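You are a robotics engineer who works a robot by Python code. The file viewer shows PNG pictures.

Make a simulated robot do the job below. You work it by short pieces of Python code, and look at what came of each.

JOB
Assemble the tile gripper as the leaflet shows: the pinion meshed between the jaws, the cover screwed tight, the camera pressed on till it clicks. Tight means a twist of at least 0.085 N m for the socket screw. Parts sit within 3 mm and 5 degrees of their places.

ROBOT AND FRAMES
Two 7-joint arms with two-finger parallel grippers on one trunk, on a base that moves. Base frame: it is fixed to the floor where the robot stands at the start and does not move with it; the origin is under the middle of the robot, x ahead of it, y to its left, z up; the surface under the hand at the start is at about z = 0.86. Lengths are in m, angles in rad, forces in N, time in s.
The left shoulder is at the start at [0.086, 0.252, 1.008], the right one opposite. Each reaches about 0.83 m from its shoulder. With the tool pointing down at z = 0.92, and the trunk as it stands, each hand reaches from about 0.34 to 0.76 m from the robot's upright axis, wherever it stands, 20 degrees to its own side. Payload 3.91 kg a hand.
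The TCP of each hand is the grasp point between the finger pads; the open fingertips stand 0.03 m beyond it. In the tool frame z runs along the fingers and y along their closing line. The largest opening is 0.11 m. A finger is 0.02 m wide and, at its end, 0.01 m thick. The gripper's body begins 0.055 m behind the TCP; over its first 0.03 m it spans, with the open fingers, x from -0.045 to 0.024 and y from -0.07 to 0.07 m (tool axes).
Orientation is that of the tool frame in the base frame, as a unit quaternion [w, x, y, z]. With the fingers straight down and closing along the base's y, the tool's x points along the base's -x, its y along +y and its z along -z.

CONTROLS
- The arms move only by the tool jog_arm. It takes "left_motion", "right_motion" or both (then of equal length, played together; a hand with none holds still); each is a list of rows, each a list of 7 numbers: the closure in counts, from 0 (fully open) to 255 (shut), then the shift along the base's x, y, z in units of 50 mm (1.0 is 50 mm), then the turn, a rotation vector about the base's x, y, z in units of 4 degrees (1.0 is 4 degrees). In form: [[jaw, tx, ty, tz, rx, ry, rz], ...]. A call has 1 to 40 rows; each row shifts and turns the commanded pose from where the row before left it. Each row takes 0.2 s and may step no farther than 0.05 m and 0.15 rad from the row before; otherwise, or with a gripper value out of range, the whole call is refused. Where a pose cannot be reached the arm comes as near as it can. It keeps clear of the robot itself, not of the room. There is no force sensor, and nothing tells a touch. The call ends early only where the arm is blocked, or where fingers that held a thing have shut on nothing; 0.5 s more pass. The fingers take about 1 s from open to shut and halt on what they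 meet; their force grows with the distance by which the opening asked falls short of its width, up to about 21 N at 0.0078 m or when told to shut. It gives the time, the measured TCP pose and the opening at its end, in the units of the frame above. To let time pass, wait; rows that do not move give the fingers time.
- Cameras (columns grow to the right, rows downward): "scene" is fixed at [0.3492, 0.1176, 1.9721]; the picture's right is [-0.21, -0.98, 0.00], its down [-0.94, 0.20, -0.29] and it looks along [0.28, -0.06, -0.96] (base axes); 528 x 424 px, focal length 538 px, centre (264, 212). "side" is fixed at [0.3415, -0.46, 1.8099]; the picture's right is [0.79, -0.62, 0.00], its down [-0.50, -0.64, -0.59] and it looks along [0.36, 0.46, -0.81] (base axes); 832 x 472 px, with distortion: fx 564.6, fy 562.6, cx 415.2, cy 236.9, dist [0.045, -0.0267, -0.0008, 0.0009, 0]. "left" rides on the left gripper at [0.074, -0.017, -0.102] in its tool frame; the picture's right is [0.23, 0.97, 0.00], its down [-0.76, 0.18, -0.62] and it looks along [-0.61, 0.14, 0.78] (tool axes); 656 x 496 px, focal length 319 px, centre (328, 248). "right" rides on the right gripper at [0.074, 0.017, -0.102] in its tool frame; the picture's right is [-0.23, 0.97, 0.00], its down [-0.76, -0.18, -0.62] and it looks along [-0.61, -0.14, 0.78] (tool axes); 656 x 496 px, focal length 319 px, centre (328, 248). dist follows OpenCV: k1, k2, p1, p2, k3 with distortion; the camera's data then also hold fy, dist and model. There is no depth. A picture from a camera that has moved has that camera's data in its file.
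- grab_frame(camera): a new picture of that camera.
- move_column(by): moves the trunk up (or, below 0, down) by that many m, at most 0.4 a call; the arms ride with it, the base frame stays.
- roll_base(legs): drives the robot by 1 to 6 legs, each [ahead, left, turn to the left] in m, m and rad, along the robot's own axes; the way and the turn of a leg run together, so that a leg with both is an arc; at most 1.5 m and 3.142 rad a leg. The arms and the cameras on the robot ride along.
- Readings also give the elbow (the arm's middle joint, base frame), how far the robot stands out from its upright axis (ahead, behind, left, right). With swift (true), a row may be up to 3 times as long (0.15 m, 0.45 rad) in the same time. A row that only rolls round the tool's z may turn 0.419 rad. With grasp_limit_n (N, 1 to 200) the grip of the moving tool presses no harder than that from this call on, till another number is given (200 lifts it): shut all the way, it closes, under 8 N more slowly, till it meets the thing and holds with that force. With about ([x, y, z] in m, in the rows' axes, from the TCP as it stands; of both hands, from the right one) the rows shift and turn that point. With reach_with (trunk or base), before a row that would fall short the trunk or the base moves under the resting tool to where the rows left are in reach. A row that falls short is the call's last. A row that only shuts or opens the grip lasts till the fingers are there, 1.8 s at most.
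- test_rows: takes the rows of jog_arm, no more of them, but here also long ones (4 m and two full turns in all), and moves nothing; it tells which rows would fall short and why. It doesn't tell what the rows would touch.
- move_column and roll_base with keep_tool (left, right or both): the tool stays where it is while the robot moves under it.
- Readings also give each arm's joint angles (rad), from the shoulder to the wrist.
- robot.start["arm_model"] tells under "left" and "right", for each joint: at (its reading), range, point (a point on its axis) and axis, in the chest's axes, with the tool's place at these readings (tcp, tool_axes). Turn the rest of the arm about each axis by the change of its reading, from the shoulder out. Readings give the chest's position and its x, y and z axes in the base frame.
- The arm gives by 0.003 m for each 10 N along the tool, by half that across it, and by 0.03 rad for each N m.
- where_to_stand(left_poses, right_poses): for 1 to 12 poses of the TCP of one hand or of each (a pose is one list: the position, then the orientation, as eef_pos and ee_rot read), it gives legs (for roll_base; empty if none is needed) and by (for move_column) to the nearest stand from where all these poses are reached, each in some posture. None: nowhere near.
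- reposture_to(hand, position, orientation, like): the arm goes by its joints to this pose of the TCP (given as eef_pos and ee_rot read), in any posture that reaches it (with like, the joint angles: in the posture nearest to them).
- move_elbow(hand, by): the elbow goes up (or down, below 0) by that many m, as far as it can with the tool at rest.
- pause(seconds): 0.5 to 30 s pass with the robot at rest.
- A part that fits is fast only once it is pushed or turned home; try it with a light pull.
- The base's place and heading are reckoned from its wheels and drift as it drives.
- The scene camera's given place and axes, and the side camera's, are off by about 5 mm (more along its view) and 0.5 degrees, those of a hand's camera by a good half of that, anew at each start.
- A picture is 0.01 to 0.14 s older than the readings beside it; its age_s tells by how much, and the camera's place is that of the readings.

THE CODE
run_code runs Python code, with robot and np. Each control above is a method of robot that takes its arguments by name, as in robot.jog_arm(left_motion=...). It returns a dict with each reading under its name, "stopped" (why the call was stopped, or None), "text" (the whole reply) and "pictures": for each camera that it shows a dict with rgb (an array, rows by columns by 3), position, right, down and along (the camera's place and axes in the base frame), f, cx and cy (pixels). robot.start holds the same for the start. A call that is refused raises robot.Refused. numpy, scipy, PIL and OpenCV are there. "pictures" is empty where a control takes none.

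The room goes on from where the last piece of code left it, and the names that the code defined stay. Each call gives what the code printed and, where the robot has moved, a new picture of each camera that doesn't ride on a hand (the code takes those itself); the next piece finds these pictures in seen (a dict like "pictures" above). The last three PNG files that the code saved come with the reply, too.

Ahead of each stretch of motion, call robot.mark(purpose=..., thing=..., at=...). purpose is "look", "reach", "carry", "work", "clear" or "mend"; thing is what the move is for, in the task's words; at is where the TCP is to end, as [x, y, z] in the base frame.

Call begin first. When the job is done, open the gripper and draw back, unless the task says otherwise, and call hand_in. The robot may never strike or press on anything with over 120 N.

Request:
begin()

```text
The code runs in /workdir/runs/start0.
t: 0.0
left_eef_pos: [0.394, 0.1791, 1.109]
left_ee_rot: [0.001, 0.0, 1.0, 0.0]
left_gripper_width: 0.1099
left_joint angles: [2.702, 0.688, -1.26, 1.871, 2.196, -2.011, 1.393]
left_elbow: [0.3193, 0.4445, 1.1506]
right_eef_pos: [0.41, -0.138, 1.1339]
right_ee_rot: [0.0, 0.0, 1.0, -0.001]
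right_gripper_width: 0.1099
right_joint angles: [2.761, 0.545, -1.302, 1.71, -0.948, 2.011, -1.763]
right_elbow: [0.3334, -0.4007, 1.177]
trunk travel left (down, up): [-0.267, 0.247]
robot x, y, heading: [0.0025, 0.0022, 0.001]
stands out: [0.454, 0.32, 0.513, 0.472]
chest position: [0.07, -0.0005, 1.019]
chest axes: [[0.816, 0.0, -0.578], [0.0, 1.0, 0.0], [0.578, 0.0, 0.816]]
at 0 s; pictures: scene, side
```

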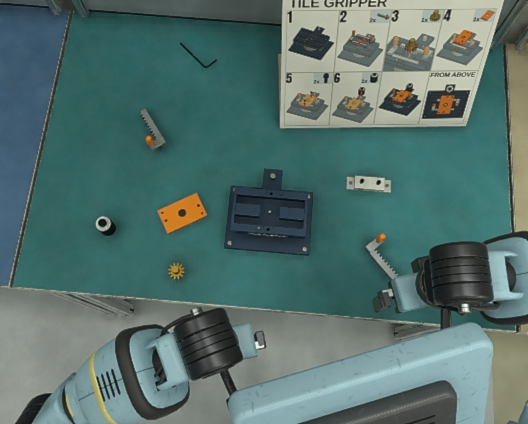

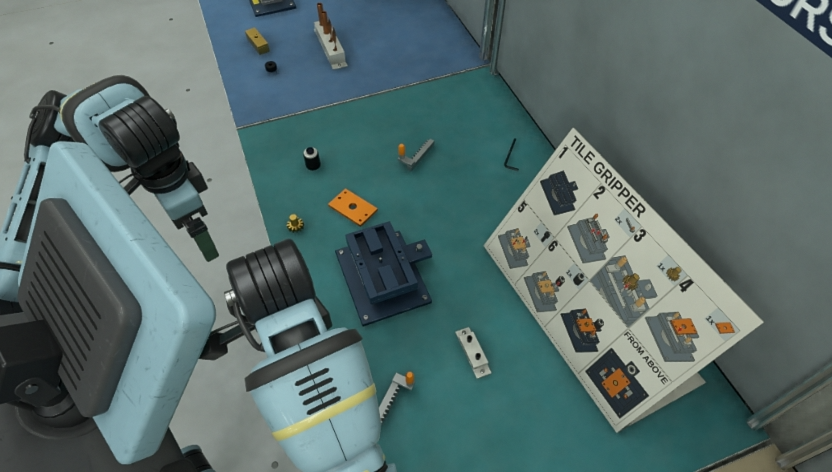

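```python
import cv2, os
from PIL import Image
print(robot.start.keys())
print(robot.start['arm_model'])
def save(a,n):
    Image.fromarray(a).save(n)
def crop(p,x0,y0,x1,y1,s,n):
    a=p['rgb'] if isinstance(p,dict) else p
    c=cv2.resize(a[y0:y1,x0:x1],None,fx=s,fy=s,interpolation=cv2.INTER_CUBIC)
    save(c,n)
P={}
for c in ['scene','side','left','right']:
    r=robot.grab_frame(camera=c)
    P[c]=r['pictures'][c]
    print(c,{k:v for k,v in P[c].items() if k!='rgb'})
crop(P['scene'],270,0,500,140,6,'a.png')
save(P['left']['rgb'],'l.png');save(P['right']['rgb'],'r.png')
print(os.getcwd(),os.listdir('.'))
```

```text
dict_keys(['stopped', 'text', 't', 'left_eef_pos', 'left_ee_rot', 'left_gripper_width', 'left_joint angles', 'left_elbow', 'right_eef_pos', 'right_ee_rot', 'right_gripper_width', 'right_joint angles', 'right_elbow', 'trunk travel left (down, up)', 'robot x, y, heading', 'stands out', 'chest position', 'chest axes', 'pictures', 'arm_model'])
{'left': {'at': [2.70142, 0.68801, -1.26083, 1.87134, 2.19615, -2.0101, 1.39277], 'range': [[-1.15192, 2.96706], [-0.40143, 2.56563], [-2.56563, 2.56563], [0.03491, 2.51327], [-2.86234, 2.86234], [-2.00713, 2.00713], [-3.00197, 3.00197]], 'point': [[0.02, 0.182, 0.0], [0.02, 0.252, 0.0], [0.0529, 0.3154, 0.0698], [0.129, 0.4413, 0.2529], [0.127, 0.3654, 0.3222], [0.103, 0.1793, 0.4141], [0.1348, 0.1793, 0.3692]], 'axis': [[0.0, -1.0, 0.0], [-0.9047, 0.0, 0.4261], [-0.3291, -0.635, -0.6989], [0.9441, -0.2356, -0.2305], [0.1149, 0.8907, -0.4398], [-0.8031, -0.1773, -0.5688], [-0.578, 0.0001, 0.8161]], 'slides': [False, False, False, False, False, False, False], 'tcp': [0.2128, 0.1793, 0.259], 'tool_axes': [[-0.8161, -0.0002, -0.578], [-0.0001, 1.0, -0.0002], [0.578, -0.0001, -0.8161]]}, 'right': {'at': [2.76076, 0.54507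, -1.30184, 1.71007, -0.94771, 2.00992, -1.76348], 'range': [[-1.15192, 2.96706], [-0.40143, 2.56563], [-2.56563, 2.56563], [0.03491, 2.51327], [-2.86234, 2.86234], [-2.00713, 2.00713], [-3.00197, 3.00197]], 'point': [[0.02, -0.182, 0.0], [0.02, -0.252, 0.0], [0.0517, -0.3038, 0.0793], [0.124, -0.3998, 0.2811], [0.1229, -0.3245, 0.351], [0.1011, -0.1389, 0.4444], [0.1329, -0.1389, 0.3995]], 'axis': [[0.0, -1.0, 0.0], [0.9284, 0.0, -0.3717], [0.3178, -0.5185, 0.7938], [-0.9462, -0.2272, 0.2305], [-0.1044, 0.8884, 0.4471], [-0.8009, 0.1915, -0.5674], [0.5781, 0.0, -0.816]], 'slides': [False, False, False, False, False, False, False], 'tcp': [0.2109, -0.1389, 0.2893], 'tool_axes': [[-0.816, -0.0001, -0.5781], [-0.0001, 1.0, 0.0], [0.5781, 0.0, -0.816]]}}
scene {'position': array([0.3492, 0.1176, 1.9721]), 'right': array([-0.2054, -0.9787,  0.    ]), 'down': array([-0.9373,  0.1967, -0.2877]), 'along': array([ 0.2816, -0.0591, -0.9577]), 'f': 538.2, 'cx': 264.0, 'cy': 212.0, 'age_s': 0.031}
side {'position': array([ 0.3415, -0.46  ,  1.8099]), 'right': array([ 0.7877, -0.6161,  0.    ]), 'down': array([-0.4984, -0.6372, -0.5878]), 'along': array([ 0.3621,  0.463 , -0.809 ]), 'f': 564.6, 'cx': 415.2, 'cy': 236.9, 'fy': 562.6, 'dist': array([ 0.045 , -0.0267, -0.0008,  0.0009,  0.    ]), 'model': 'radial', 'age_s': 0.03}
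left {'position': array([0.3189, 0.1622, 1.2098]), 'right': array([-0.2269,  0.9739,  0.001 ]), 'down': array([0.7611, 0.1767, 0.6241]), 'along': array([ 0.6077,  0.1424, -0.7813]), 'f': 319.2, 'cx': 328.0, 'cy': 248.0, 'age_s': 0.047}
right {'position': array([ 0.3366, -0.1226,  1.2366]), 'right': array([2.274e-01, 9.738e-01, 2.000e-04]), 'down': array([ 0.762 , -0.1781,  0.6226]), 'along': array([ 0.6063, -0.1413, -0.7825]), 'f': 319.2, 'cx': 328.0, 'cy': 248.0, 'age_s': 0.036}
/workdir/runs/start0 ['now.json', '.link', 'r.png', '.new', 'a.png', '.mark', '.shown', 'l.png', 'printed.txt', 'pics']
at 0 s; pictures: a.png, l.png, r.png
```

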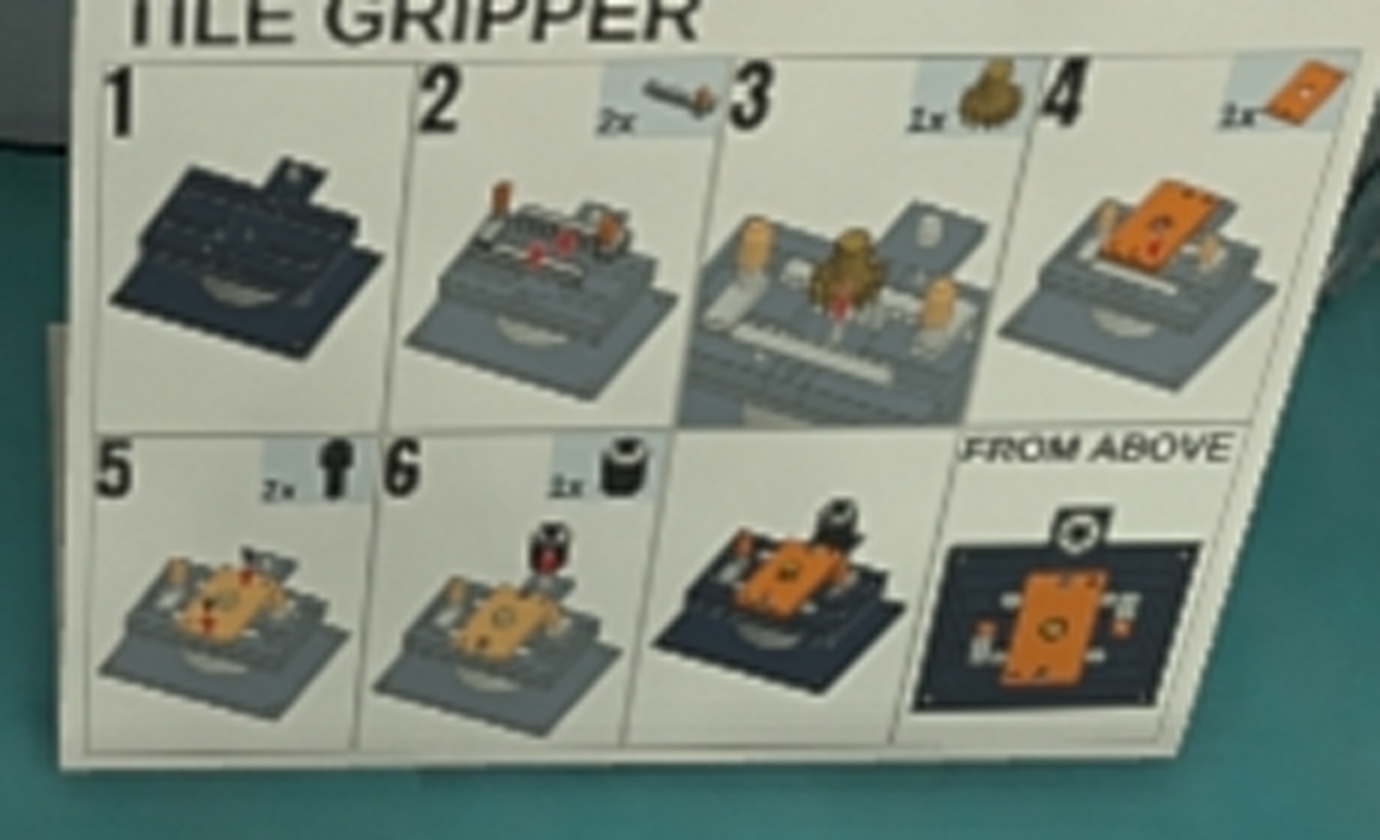

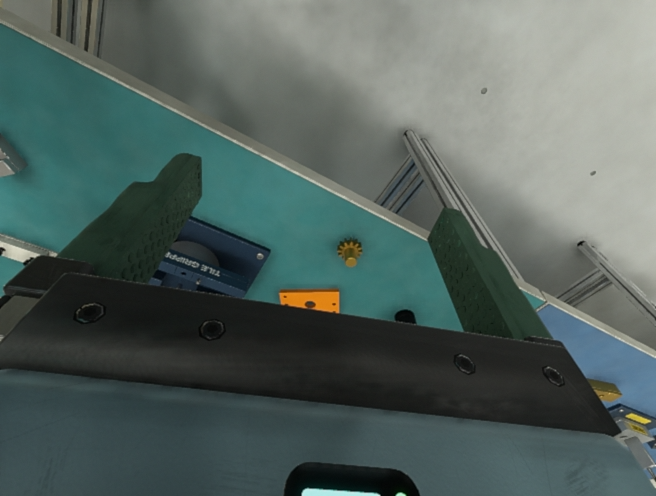

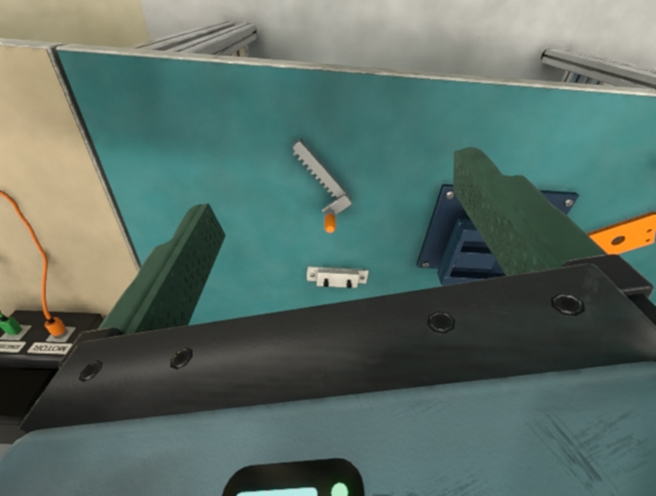

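```python
def grab(c,n=4):
    acc=None
    for i in range(n):
        p=robot.grab_frame(camera=c)['pictures'][c]
        acc=p['rgb'].astype(float) if acc is None else acc+p['rgb']
    p=dict(p);p['rgb']=np.clip(acc/n+0.5,0,255).astype(np.uint8)
    return p
import time
t=time.time()
for c in ['scene','side','left','right']: P[c]=grab(c,8)
print(time.time()-t, robot.grab_frame(camera='scene')['text'])
P0=dict(P)
src=np.float32([[573,128],[763,322],[617,432],[484,246]])
dst=np.float32([[0,0],[1500,0],[1500,1000],[0,1000]])
H=cv2.getPerspectiveTransform(src,dst)
save(cv2.warpPerspective(P['side']['rgb'],H,(1500,1000),flags=cv2.INTER_CUBIC),'a.png')
crop(P['scene'],80,90,410,300,4.5,'b.png')
crop(P['side'],270,120,540,430,4,'c.png')
```

```text
11.678273677825928 taken
at 0 s; pictures: a.png, b.png, c.png
```

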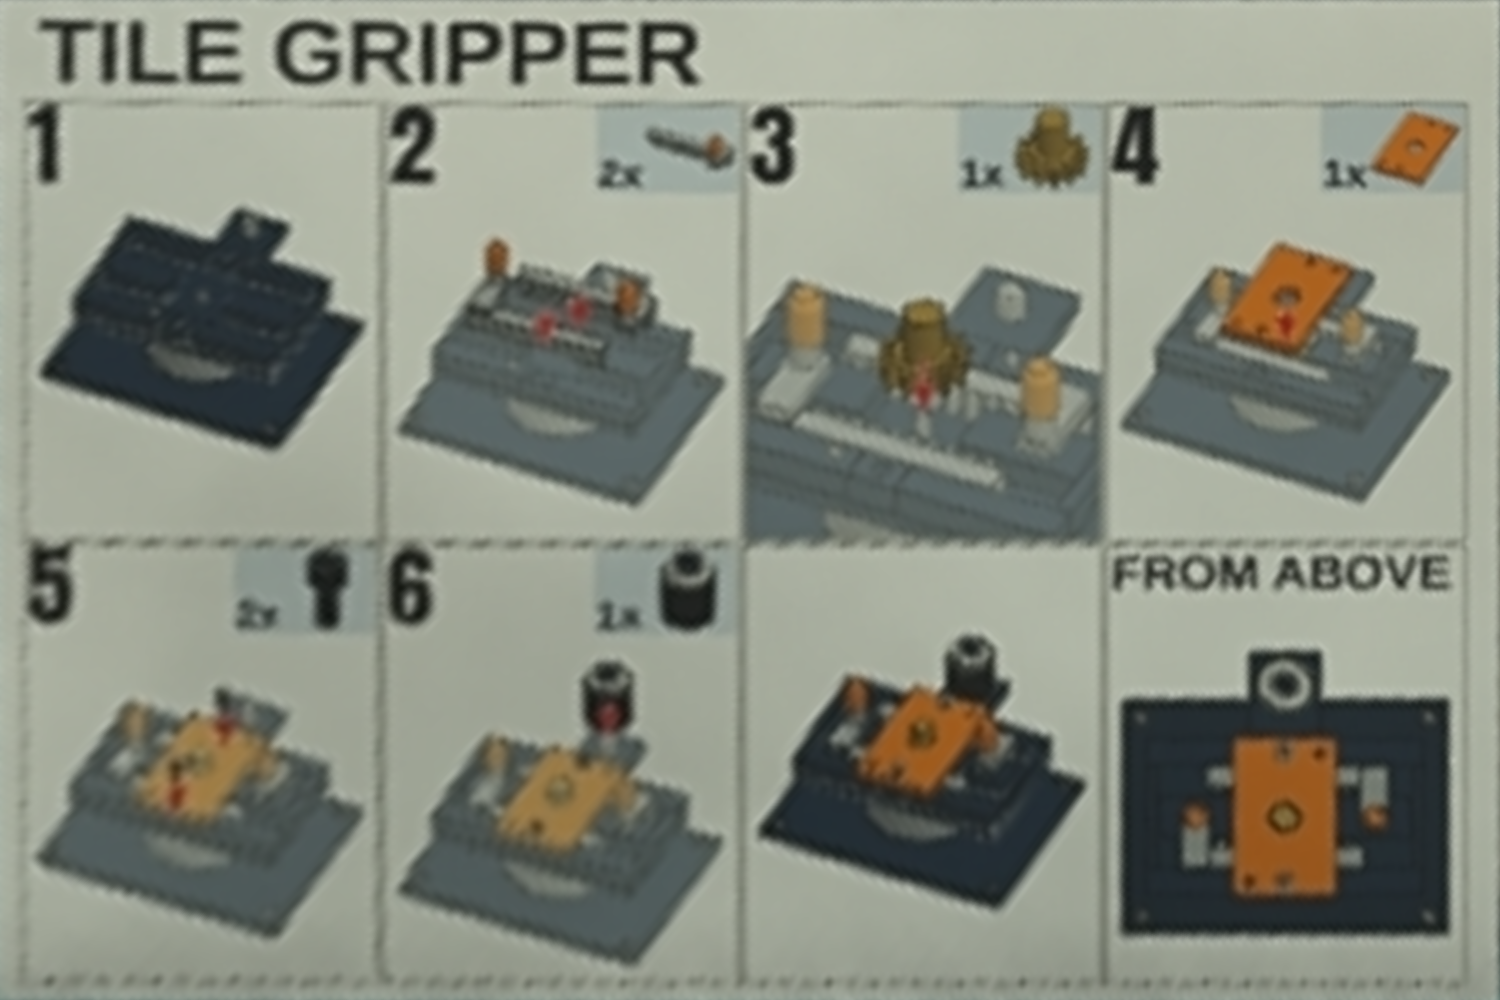

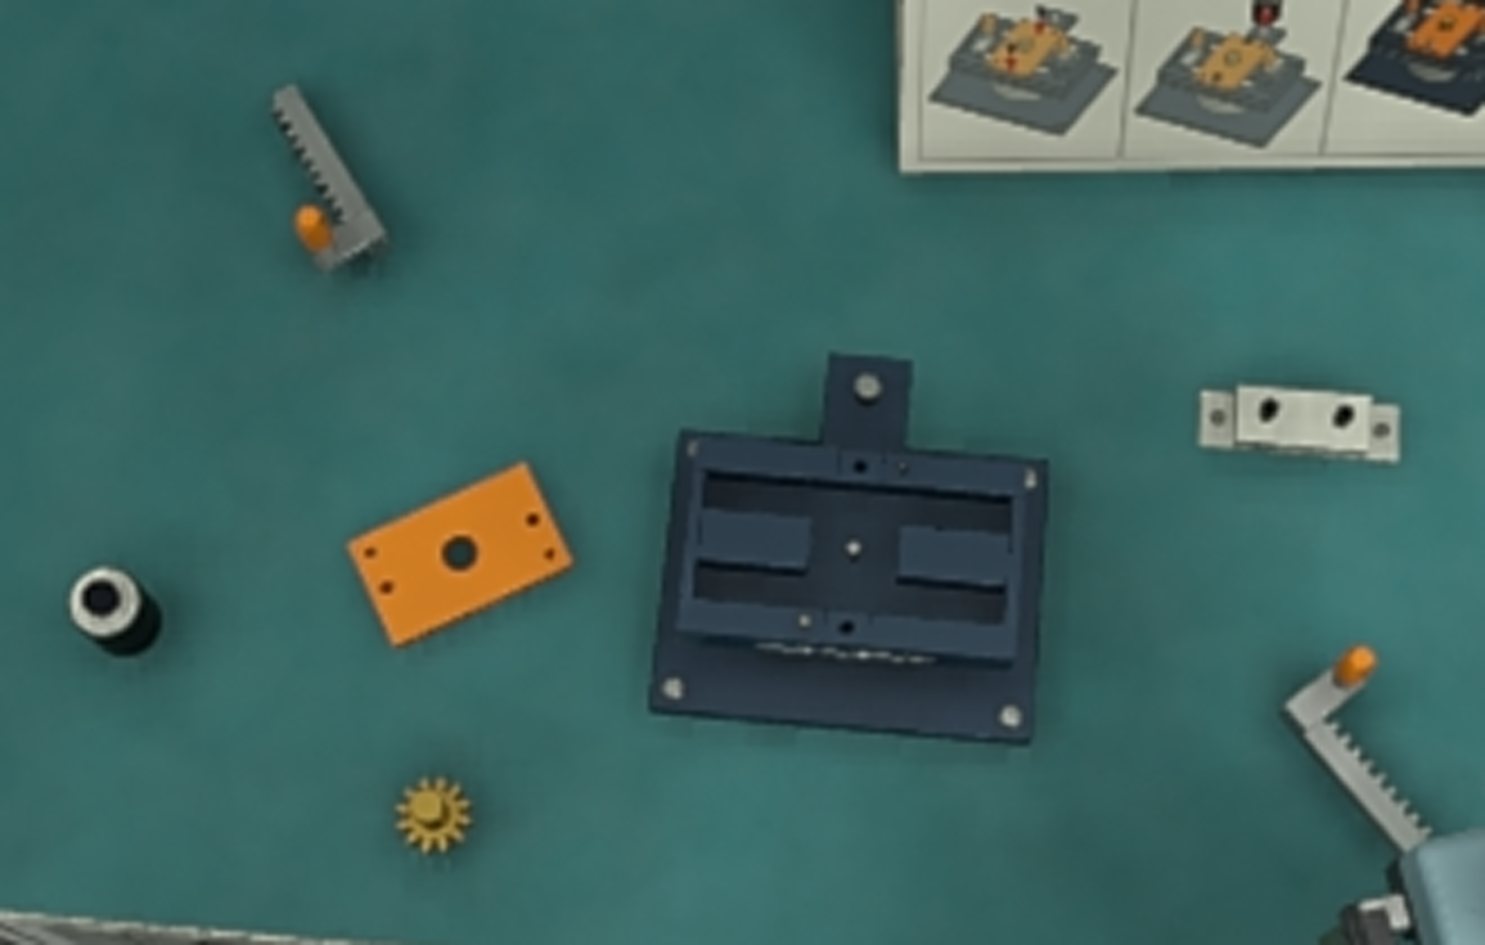

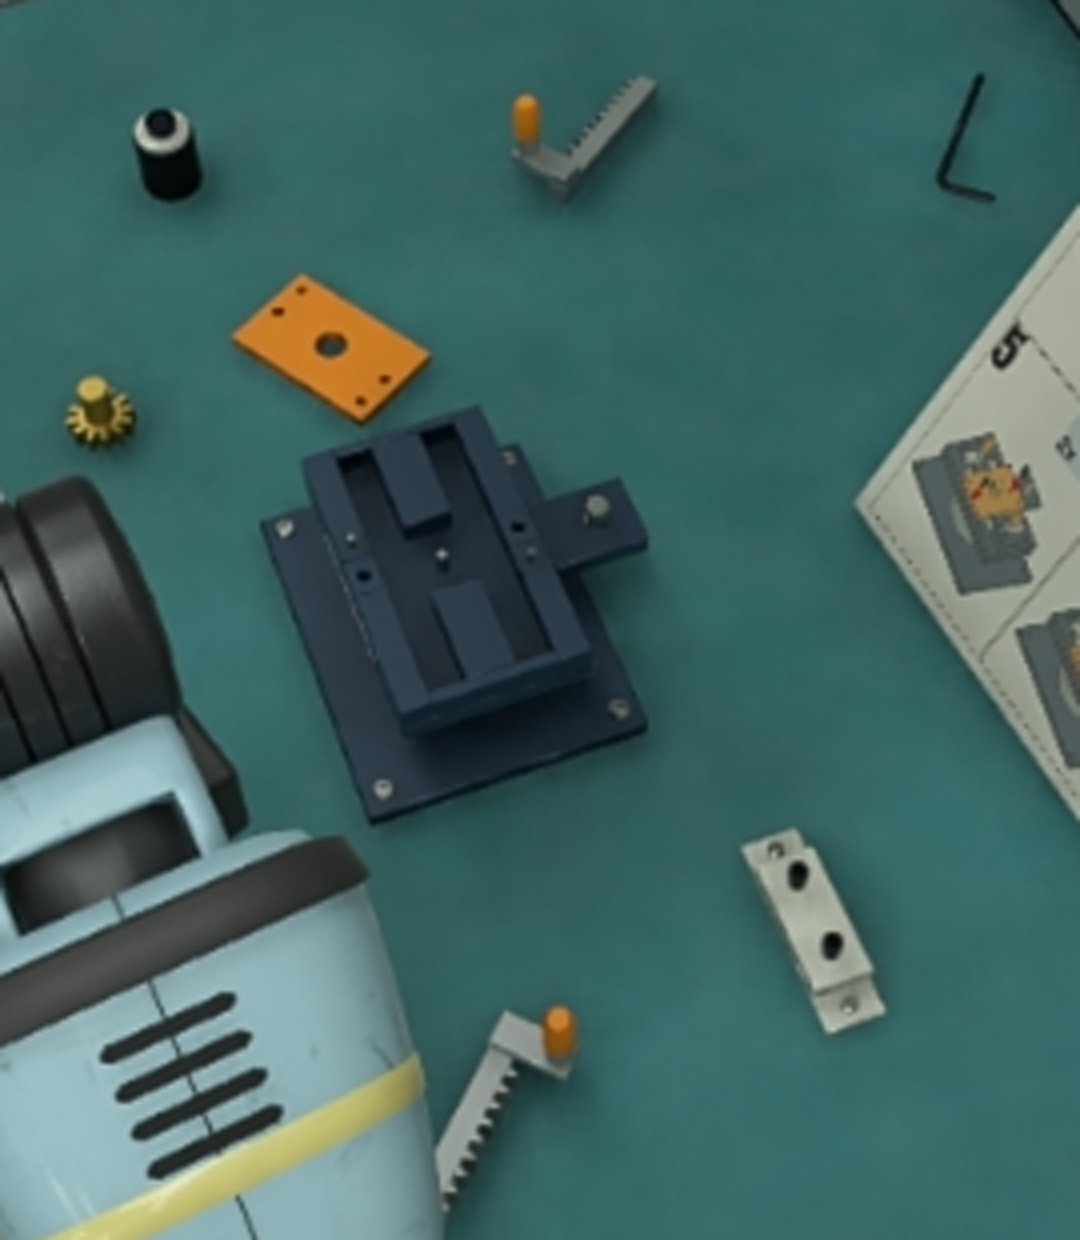

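```python
from scipy.spatial.transform import Rotation as Rot
from scipy.optimize import least_squares
np.set_printoptions(precision=4,suppress=True,linewidth=160)
def camR(p):
    M=np.array([p['right'],p['down'],p['along']]).T
    u,s,vt=np.linalg.svd(M);return u@vt
def proj(p,X):
    X=np.asarray(X,float)
    Y=(X-p['position'])@camR(p)
    x=Y[...,0]/Y[...,2];y=Y[...,1]/Y[...,2]
    if 'dist' in p:
        k1,k2,p1,p2,k3=p['dist'];r2=x*x+y*y;g=1+k1*r2+k2*r2**2+k3*r2**3
        x,y=x*g+2*p1*x*y+p2*(r2+2*x*x),y*g+p1*(r2+2*y*y)+2*p2*x*y
    return np.stack([p['f']*x+p['cx'],p.get('fy',p['f'])*y+p['cy']],-1)
def ray(p,uv):
    x0=(uv[0]-p['cx'])/p['f'];y0=(uv[1]-p['cy'])/p.get('fy',p['f'])
    x,y=x0,y0
    if 'dist' in p:
        k1,k2,p1,p2,k3=p['dist']
        for i in range(10):
            r2=x*x+y*y;g=1+k1*r2+k2*r2**2+k3*r2**3
            x,y=(x0-2*p1*x*y-p2*(r2+2*x*x))/g,(y0-p1*(r2+2*y*y)-2*p2*x*y)/g
    d=camR(p)@np.array([x,y,1]);return d/np.linalg.norm(d)
def onz(p,uv,z):
    d=ray(p,uv);return p['position']+d*(z-p['position'][2])/d[2]
def tri(obs):
    A=np.zeros((3,3));b=np.zeros(3)
    for p,uv in obs:
        d=ray(p,uv);M=np.eye(3)-np.outer(d,d);A+=M;b+=M@p['position']
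    X=np.linalg.solve(A,b)
    return X,[np.round(proj(p,X)-uv,1) for p,uv in obs]
def gcrop(p,x0,y0,x1,y1,s,n=None,step=10,gamma=1.0,pts=None):
    # continuous coordinates: pixel i covers i..i+1
    a=p['rgb'] if isinstance(p,dict) else p
    M=np.float32([[s,0,(0.5-x0)*s-0.5],[0,s,(0.5-y0)*s-0.5]])
    c=cv2.warpAffine(a,M,(int((x1-x0)*s),int((y1-y0)*s)),flags=cv2.INTER_CUBIC)
    if gamma!=1: c=(255*(c/255.)**gamma).astype(np.uint8)
    c=np.ascontiguousarray(c)
    for x in range(int(np.ceil(x0/step))*step,int(x1),step):
        X=int((x-x0)*s);cv2.line(c,(X,0),(X,8),(255,255,0),1);cv2.putText(c,str(x),(X+2,20),0,0.4,(255,255,0),1)
        for y in range(int(np.ceil(y0/step))*step,int(y1),step):
            cv2.circle(c,(X,int((y-y0)*s)),1,(255,255,0),-1)
    for y in range(int(np.ceil(y0/step))*step,int(y1),step):
        Y=int((y-y0)*s);cv2.line(c,(0,Y),(8,Y),(255,255,0),1);cv2.putText(c,str(y),(10,Y+4),0,0.4,(255,255,0),1)
    if pts is not None:
        for u,v in np.reshape(pts,(-1,2)):
            cv2.drawMarker(c,(int((u-x0)*s),int((v-y0)*s)),(255,0,0),cv2.MARKER_CROSS,7,1)
    if n: save(c,n)
    return c
gcrop(P['scene'],210,160,330,265,10,'a.png',gamma=0.7)
gcrop(P['side'],325,212,445,332,9,'b.png',gamma=0.7)
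gcrop(P['right'],280,130,600,300,4.5,'c.png',gamma=0.8,step=20)
```

```text
at 0 s; pictures: a.png, b.png, c.png
```

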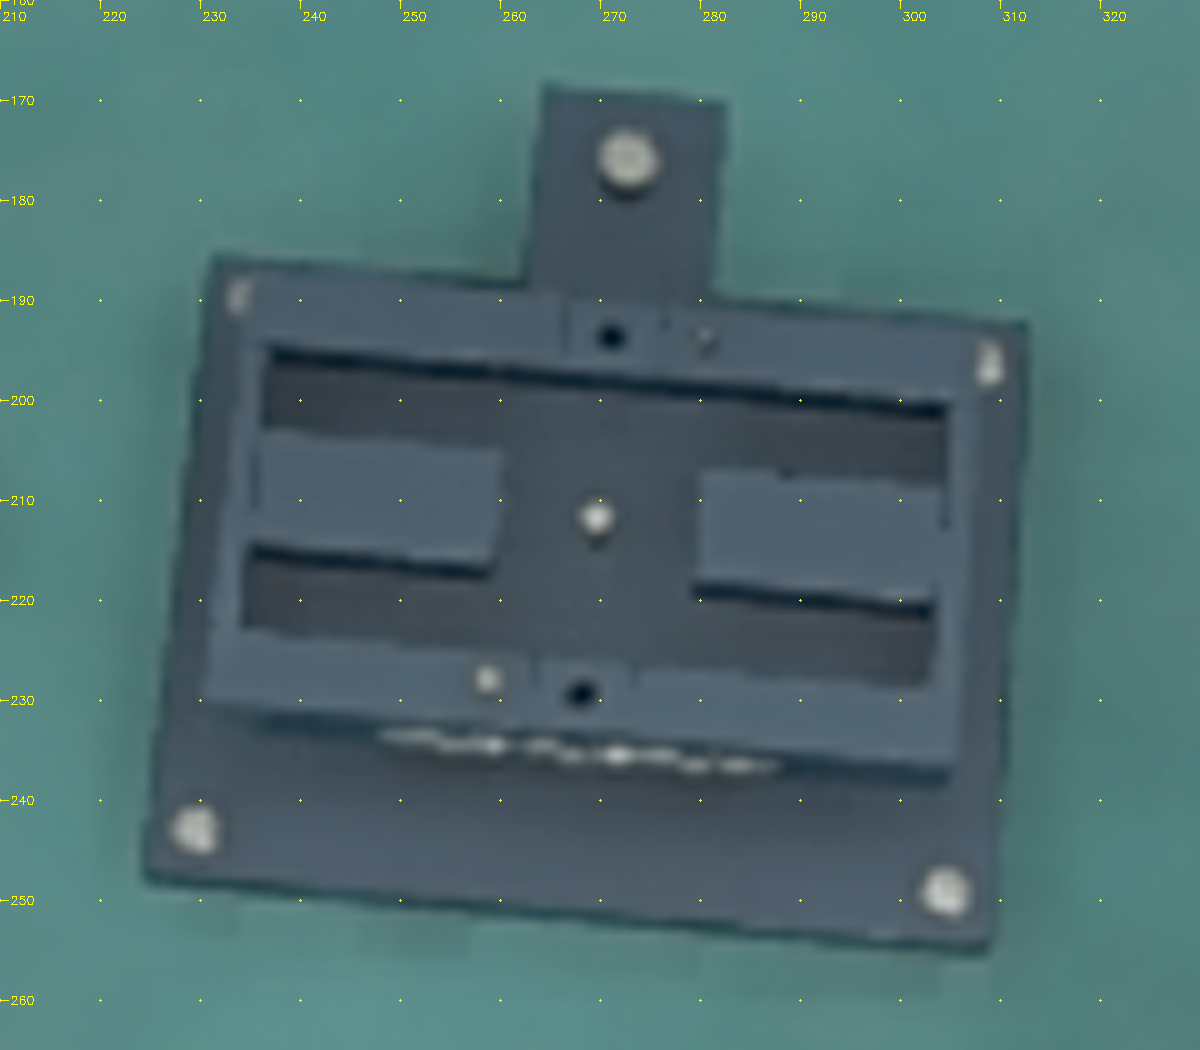

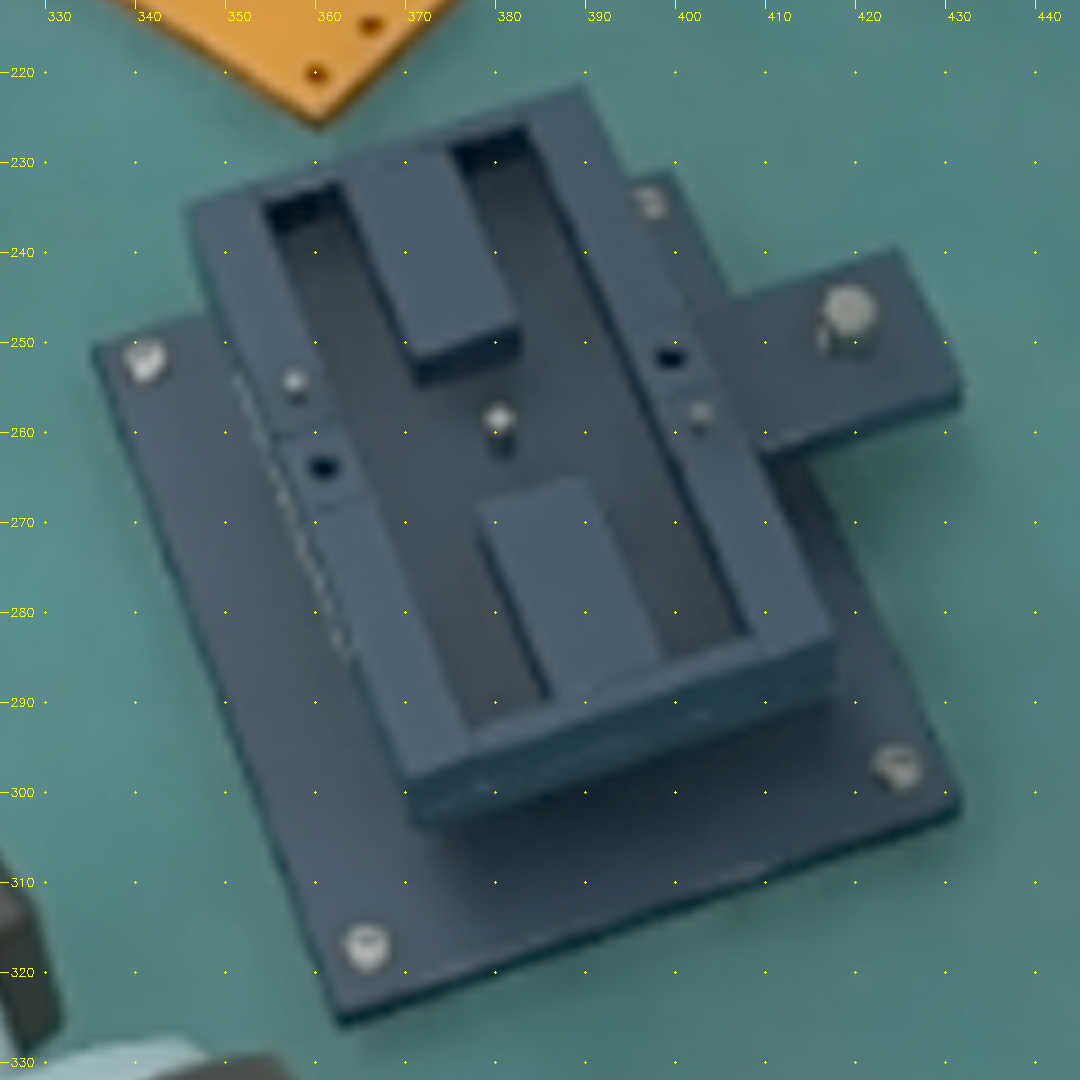

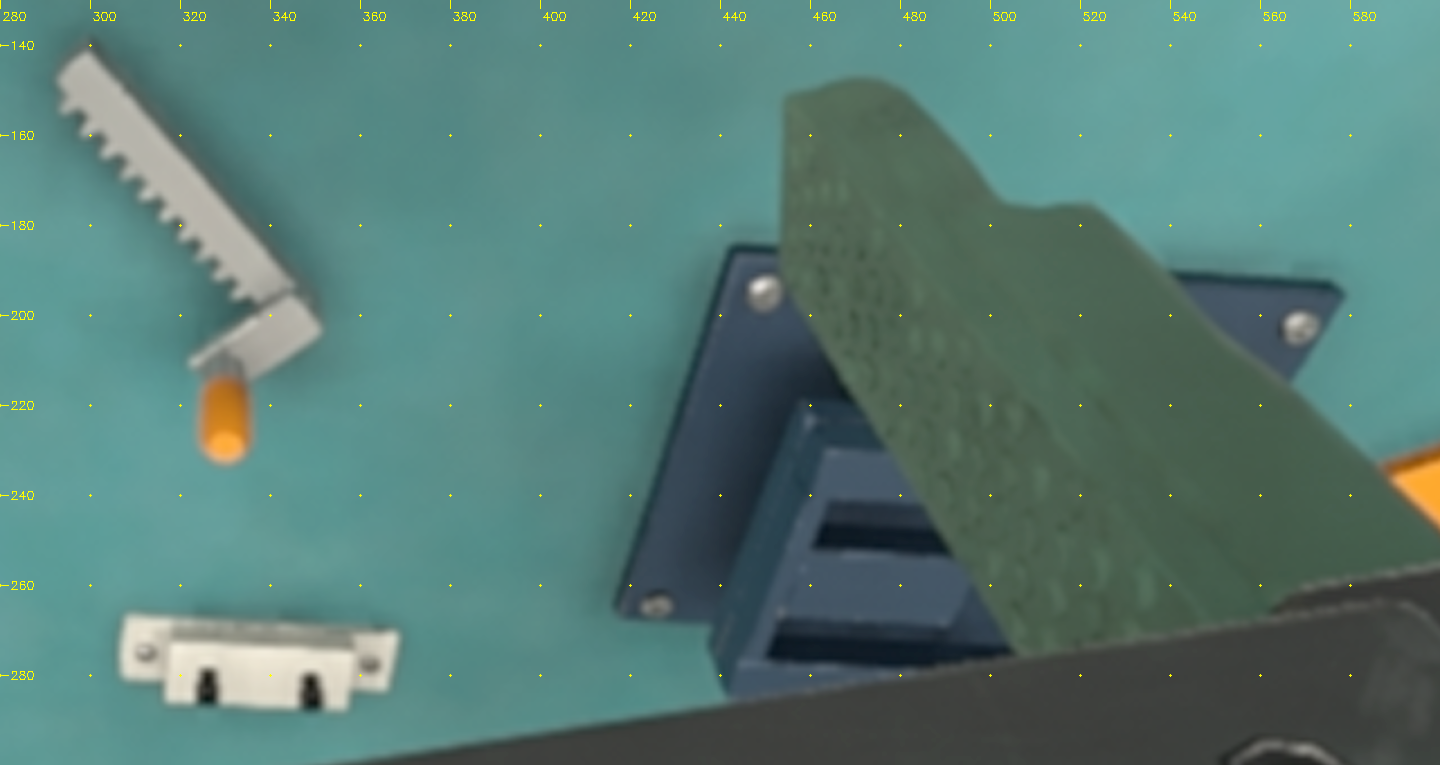

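```python
def mosaic(L,n,cols=3):
    h=max(a.shape[0] for a in L);w=max(a.shape[1] for a in L)
    rows=(len(L)+cols-1)//cols
    M=np.zeros((rows*h,cols*w,3),np.uint8)
    for i,a in enumerate(L):
        M[i//cols*h:i//cols*h+a.shape[0],i%cols*w:i%cols*w+a.shape[1]]=a
    save(M,n)
def cc(p,u,v,r=30,s=8,**k): return gcrop(p,u-r,v-r,u+r,v+r,s,**k)
mosaic([cc(P['scene'],*c,gamma=.8) for c in [(150,130),(182,213),(106,226),(176,270),(198,56),(369,184)]],'a.png')
mosaic([cc(P['side'],*c,gamma=.8) for c in [(416,155),(353,206),(312,159),(295,222),(511,155),(473,352)]],'b.png')
gcrop(P['left'],150,205,430,335,5,'c.png',gamma=0.7,step=20)
```

```text
at 0 s; pictures: a.png, b.png, c.png
```

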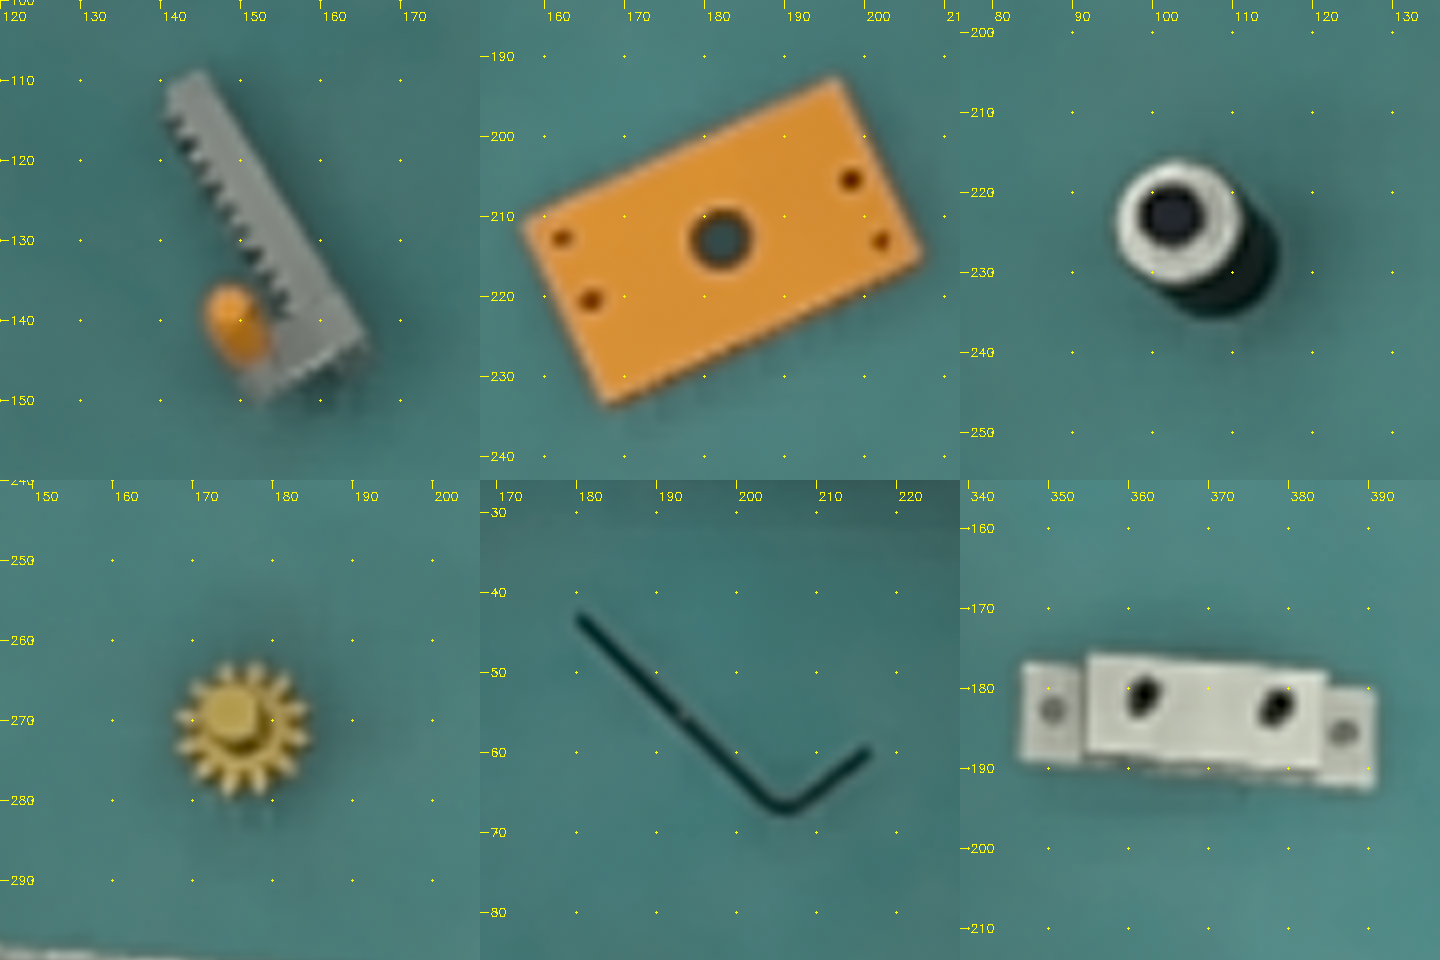

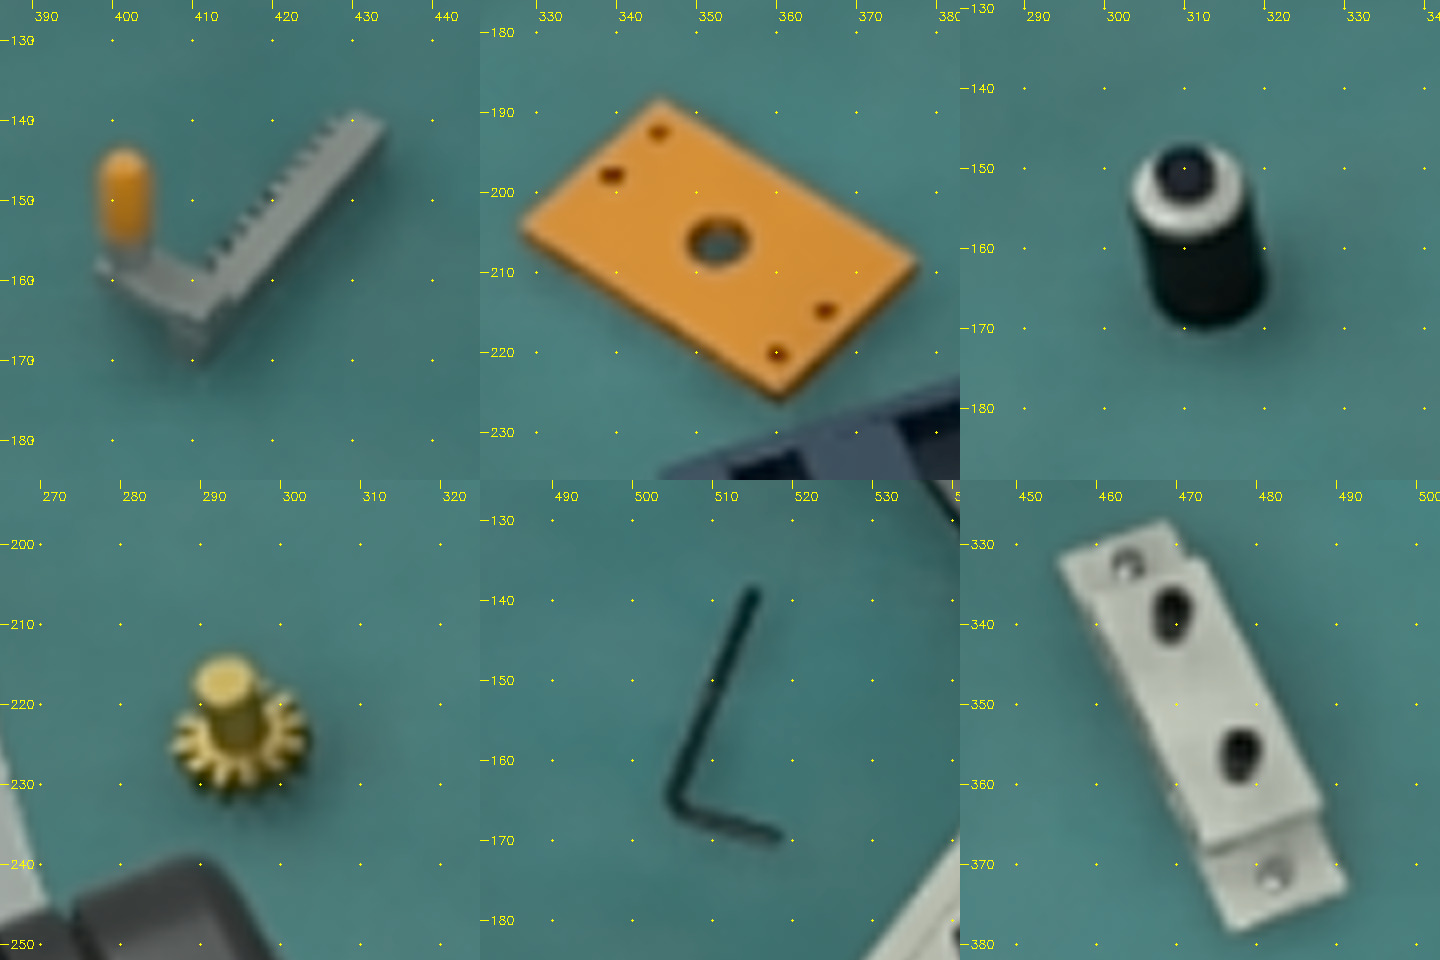

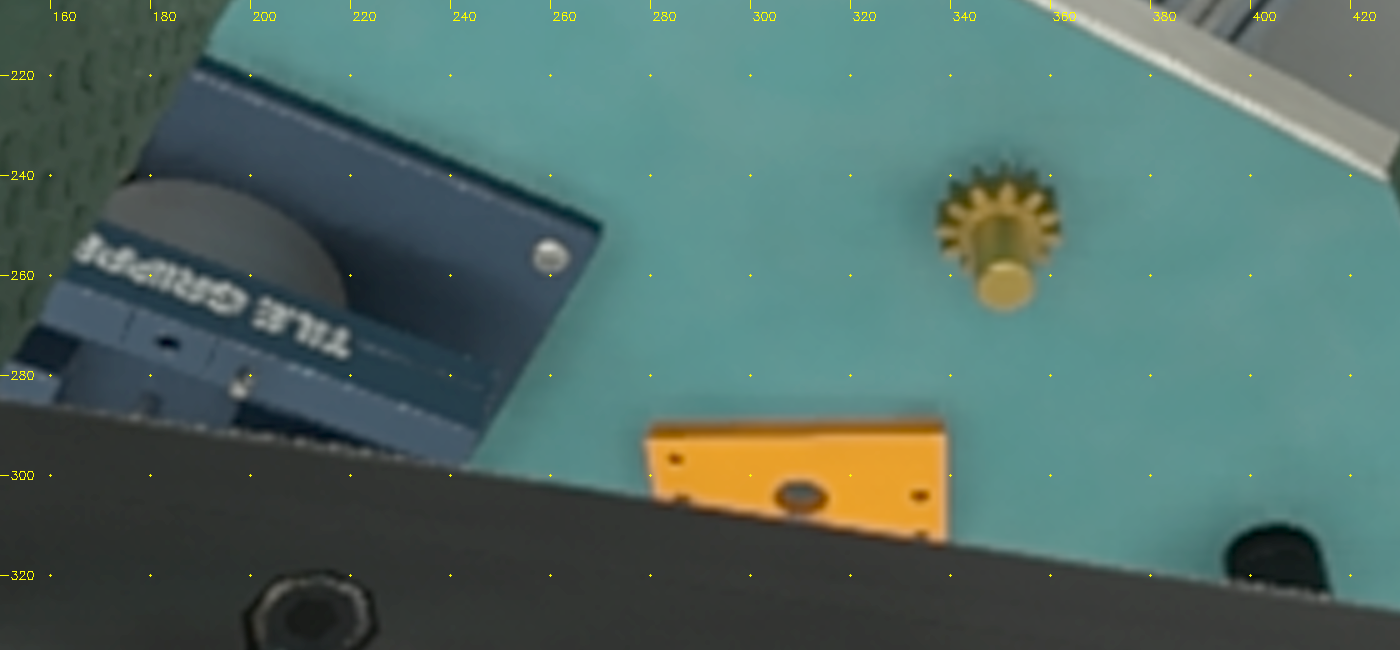

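```python
V={}  # views
for c in P0: V[c[:2]+'0']=dict(P0[c],cam=c)
O={}  # obs: name -> {view:uv}
def ob(view,**k):
    for n,uv in k.items(): O.setdefault(n,{})[view]=np.array(uv,float)
ob('sc0',bNL=(229.6,242.9),bNR=(304.6,249.1),hN=(268.1,229.4),hF=(271.1,193.6),dN=(258.8,227.8),dF=(280.5,193.6),pin=(269.6,211.6),stud=(272.9,175.7),
   cvC=(182.1,212.8),cvS1=(165.9,220.5),cvS2=(198.3,205.4),cvD1=(162.2,212.7),cvD2=(202.1,213.1),cvA=(156.7,211),cvB=(196.5,192.2),cvE=(207.7,215.2),cvF=(167.7,234),
   pinT=(174.7,269.2),camT=(102.3,223),s1=(362.3,180.4),s2=(378.8,181.8),hb1=(350.5,182.8),hb2=(386.8,185.6),kL=(180.4,43.1),kS=(216.5,59.9),jLT=(148.6,138.3),
   tabL=(264.3,168.4),tabR=(282.7,170.1),tNR=(305.6,236.6),tNL=(230.4,230))
ob('si0',bNL=(341.1,251.8),bNR=(365.8,317.1),bFR=(424.7,297.1),hN=(360.9,263.9),hF=(399.4,251.7),dN=(357.7,254.3),dF=(402.9,257.8),pin=(380.4,258.5),stud=(419.3,246.3),
   cvC=(352.6,206.2),cvS1=(339.4,197.9),cvS2=(366.1,214.8),cvD1=(345.3,192.6),cvD2=(360.2,220.3),cvA=(345.5,188),cvB=(378,208.4),cvE=(360.3,225.2),cvF=(327.6,204),
   pinT=(293.1,217.1),camT=(310.1,150.6),s1=(469.7,337.7),s2=(478.3,355.3),hb1=(463.9,332.6),hb2=(482.2,371.2),kL=(515.3,138.7),kS=(518.6,169.6),jLT=(401.6,145.8),
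   tabL=(424.8,239.6),tabR=(432,254.5),tNR=(370.2,298.3),tNL=(345.5,234.8),tFR=(417.7,282.3))
ob('ri0',bNL=(568.8,202.8),bNR=(449.8,195),bFR=(425.8,264.6),hb1=(362.2,277.5),hb2=(312.4,275.1),tNR=(463.4,229.6))
ob('le0',bNL=(260,256.3),hN=(183.5,273.4),dN=(198,282.5),pinT=(350.9,262.2),cvC=(310.2,304.4),cvS1=(334,304.2),cvD2=(285,296.7),cvE=(279,292.7),cvF=(339,291.2))
CAL={c:np.zeros(6) for c in ['scene','side','left','right']}
VC={}
def corr(p,d):
    R=camR(p);q=dict(p)
    q['position']=p['position']+R@d[:3]
    R2=R@Rot.from_rotvec(d[3:]).as_matrix()
    q['right'],q['down'],q['along']=R2.T
    return q
def cv_(v):
    p=V[v] if isinstance(v,str) else v
    return corr(p,CAL[p['cam']]+(VC.get(v,0) if isinstance(v,str) else 0))
X={}
def BA(verbose=True,extra=None):
    names=[n for n in O if len(O[n])>=2]
    cams=list(CAL);hv=[v for v in V if V[v]['cam'] in('left','right') and any(v in O[n] for n in names)]
    x0=np.concatenate([CAL[c] for c in cams]+[VC.get(v,np.zeros(6)) for v in hv]+[tri([(cv_(v),uv) for v,uv in O[n].items()])[0] for n in names])
    byv={}
    for i,n in enumerate(names):
        for v,uv in O[n].items(): byv.setdefault(v,[]).append((i,uv))
    byv={v:(np.array([a for a,b in L]),np.array([b for a,b in L])) for v,L in byv.items()}
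    def un(x):
        return dict(zip(cams,x[:24].reshape(4,6))),dict(zip(hv,x[24:24+6*len(hv)].reshape(-1,6))),x[24+6*len(hv):].reshape(-1,3)
    def f(x):
        C,W,Y=un(x);r=[]
        for v,(ii,uv) in byv.items():
            p=corr(V[v],C[V[v]['cam']]+W.get(v,0))
            r.append(((proj(p,Y[ii])-uv)/(0.3 if v[0]=='s' else 0.4)).ravel())
        for c in cams:
            r.append(C[c]/(np.array([.004,.004,.007,.007,.007,.007])*(1 if c[0]=='s' else .55)))
        for v in hv: r.append(W[v]/np.array([.0002]*3+[.0008]*3))
        if extra: r.append(np.atleast_1d(extra(dict(zip(names,Y)),C)))
        return np.concatenate(r)
    s=least_squares(f,x0,x_scale=1e-3,loss='soft_l1',f_scale=2)
    C,W,Y=un(s.x);CAL.update(C);VC.update(W);X.update(dict(zip(names,Y)))
    cov=np.linalg.pinv(s.jac.T@s.jac);sd=np.sqrt(np.diag(cov))
    if verbose:
        for i,c in enumerate(cams): print(c,np.round(CAL[c]*1e3,2),'sd',np.round(sd[6*i:6*i+6]*1e3,2))
        for n in names:
            e={v:np.round(proj(cv_(v),X[n])-uv,1).tolist() for v,uv in O[n].items()}
            print(n,X[n],len(e),{v:a for v,a in e.items() if np.hypot(*a)>0.7})
BA()
```

```text
scene [-0.34  2.78 -3.   -1.94  0.99  1.29] sd [3.29 3.27 4.64 3.3  3.23 2.94]
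side [ 0.13  1.16 -0.28 -3.01 -1.9   0.96] sd [3.18 3.04 4.6  3.02 3.47 3.02]
left [-0.27  0.32 -0.63  0.56 -1.28  0.51] sd [1.91 1.77 2.84 3.3  3.44 3.18]
right [ 0.39  0.42  1.95  0.21  1.39 -0.5 ] sd [1.8  1.79 2.86 3.33 3.21 3.02]
bNL [0.6155 0.1347 0.8744] 4 {}
bNR [ 0.57   -0.0159  0.8734] 3 {}
hN [0.6126 0.053  0.9314] 3 {}
hF [0.6856 0.0313 0.9305] 2 {}
dN [0.6184 0.0711 0.9367] 3 {}
dF [0.68   0.0131 0.9363] 2 {}
pin [0.6493 0.0422 0.9282] 2 {}
stud [0.7238 0.0193 0.9282] 2 {}
cvC [0.7024 0.2218 0.8692] 3 {}
cvS1 [0.6927 0.2583 0.8696] 3 {}
cvS2 [0.7117 0.185  0.8688] 2 {}
cvD1 [0.7116 0.2635 0.8686] 2 {}
cvD2 [0.693  0.18   0.8698] 3 {}
cvA [0.7188 0.2745 0.8681] 2 {}
cvB [0.7419 0.1837 0.8687] 2 {}
cvE [0.6859 0.1694 0.8698] 3 {}
cvF [0.6629 0.2592 0.8694] 3 {}
pinT [0.5796 0.2533 0.896 ] 3 {}
camT [0.7025 0.3821 0.9081] 2 {}
s1 [ 0.6888 -0.1701  0.8872] 2 {}
s2 [ 0.6788 -0.2042  0.886 ] 2 {}
hb1 [ 0.6953 -0.1491  0.8659] 3 {}
hb2 [ 0.6722 -0.225   0.8658] 3 {}
kL [1.1195 0.1571 0.8655] 2 {}
kS [1.0574 0.0816 0.8651] 2 {}
jLT [0.8641 0.2597 0.9202] 2 {}
tabL [0.748  0.0323 0.9151] 2 {}
tabR [ 0.7359 -0.0046  0.9169] 2 {}
tNR [ 0.5835 -0.017   0.9306] 3 {}
tNL [0.6277 0.1273 0.9299] 2 {}
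bFR [ 0.6819 -0.0507  0.8751] 2 {}
at 0 s; pictures: none, as the robot has not moved
```

```python
sc=cv_('sc0');si=cv_('si0');ri=cv_('ri0');le=cv_('le0')
ZT=0.864
print('edge',[onz(sc,uv,ZT) for uv in [(11,287),(200,304),(370,319),(520,331)]])
print('edge r',[onz(ri,uv,ZT) for uv in [(55,45),(656,91)]])
print('legs foot', onz(sc,(130,312),0), onz(sc,(397,333),0), onz(le,(408,133),0), onz(ri,(252,28),0),onz(ri,(545,55),0), onz(le,(580,243),0))
def Rt(yaw,tilt=0,roll=0):
    # tool down, yawed by yaw (deg); tilt>0: fingers point forward (away from the camera side)
    return Rot.from_euler('z',yaw,degrees=True)*Rot.from_euler('y',-tilt,degrees=True)*Rot.from_euler('x',roll,degrees=True)*Rot.from_quat([0,1,0,0])
def q4(R):
    q=R.as_quat();return [float(q[3]),float(q[0]),float(q[1]),float(q[2])]
def pose(p,yaw,tilt=0): return [float(a) for a in p]+q4(Rt(yaw,tilt))
jR=tri([(ri,(330,229)),(sc,(382.3,237)),(si,(410,375))]);print(jR)
H0=X['pin'].copy();hy=-16.7
uu=np.array([np.sin(np.radians(hy)),-np.cos(np.radians(hy)),0]);vv=np.array([np.cos(np.radians(hy)),np.sin(np.radians(hy)),0])
L=[pose([.864,.26,.92],-72),pose([.864,.26,1.0],-72),pose(H0+.052*uu+[0,0,.05],hy),pose([.58,.253,.91],0),pose([.70,.222,.895],15),pose([.70,.382,.91],0),pose([.724,.019,.97],hy)]
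Rr=[pose(jR[0],-60),pose(H0-.052*uu+[0,0,.05],hy),pose(H0-.052*uu+[0,0,.12],hy),pose([.68,-.2,.91],0),pose([.6126,.053,.97],0),pose([.6856,.031,.97],0)]
r=robot.where_to_stand(left_poses=L,right_poses=Rr);print(r['text'])
r=robot.where_to_stand(left_poses=[pose([1.09,.13,.895],0)]);print(r['text'])
r=robot.where_to_stand(left_poses=[pose([1.07,.13,.89],-60,45)]);print(r['text'])
gcrop(P['side'],0,60,400,472,3,'a.png',step=50,gamma=.7)
gcrop(P['left'],330,60,656,330,4,'b.png',step=20)
```

```text
edge [array([0.6195, 0.5944, 0.864 ]), array([0.5044, 0.2184, 0.864 ]), array([ 0.4032, -0.1143,  0.864 ]), array([ 0.3174, -0.4045,  0.864 ])]
edge r [array([ 0.3156, -0.3934,  0.864 ]), array([0.4966, 0.2012, 0.864 ])]
legs foot [0.652  0.5494 0.    ] [ 0.3799 -0.3774  0.    ] [0.6515 0.5488 0.    ] [ 0.366  -0.3768  0.    ] [0.6574 0.549  0.    ] [0.9574 1.55   0.    ]
(array([ 0.5539, -0.17  ,  0.92  ]), [array([-0.1, -0.5]), array([ 0.1, -0.7]), array([-0.5,  0.1])])
legs: [[0.375, 0.225, 0.0], [0.0, 0.0, -0.262]]
by: 0.2
legs: [[0.3, 0.15, 0.0], [0.0, 0.0, -1.047]]
by: 0.1
legs: [[0.3, 0.075, 0.0], [0.0, 0.0, -0.524]]
by: 0.0
at 0 s; pictures: scene, side, a.png, b.png
```

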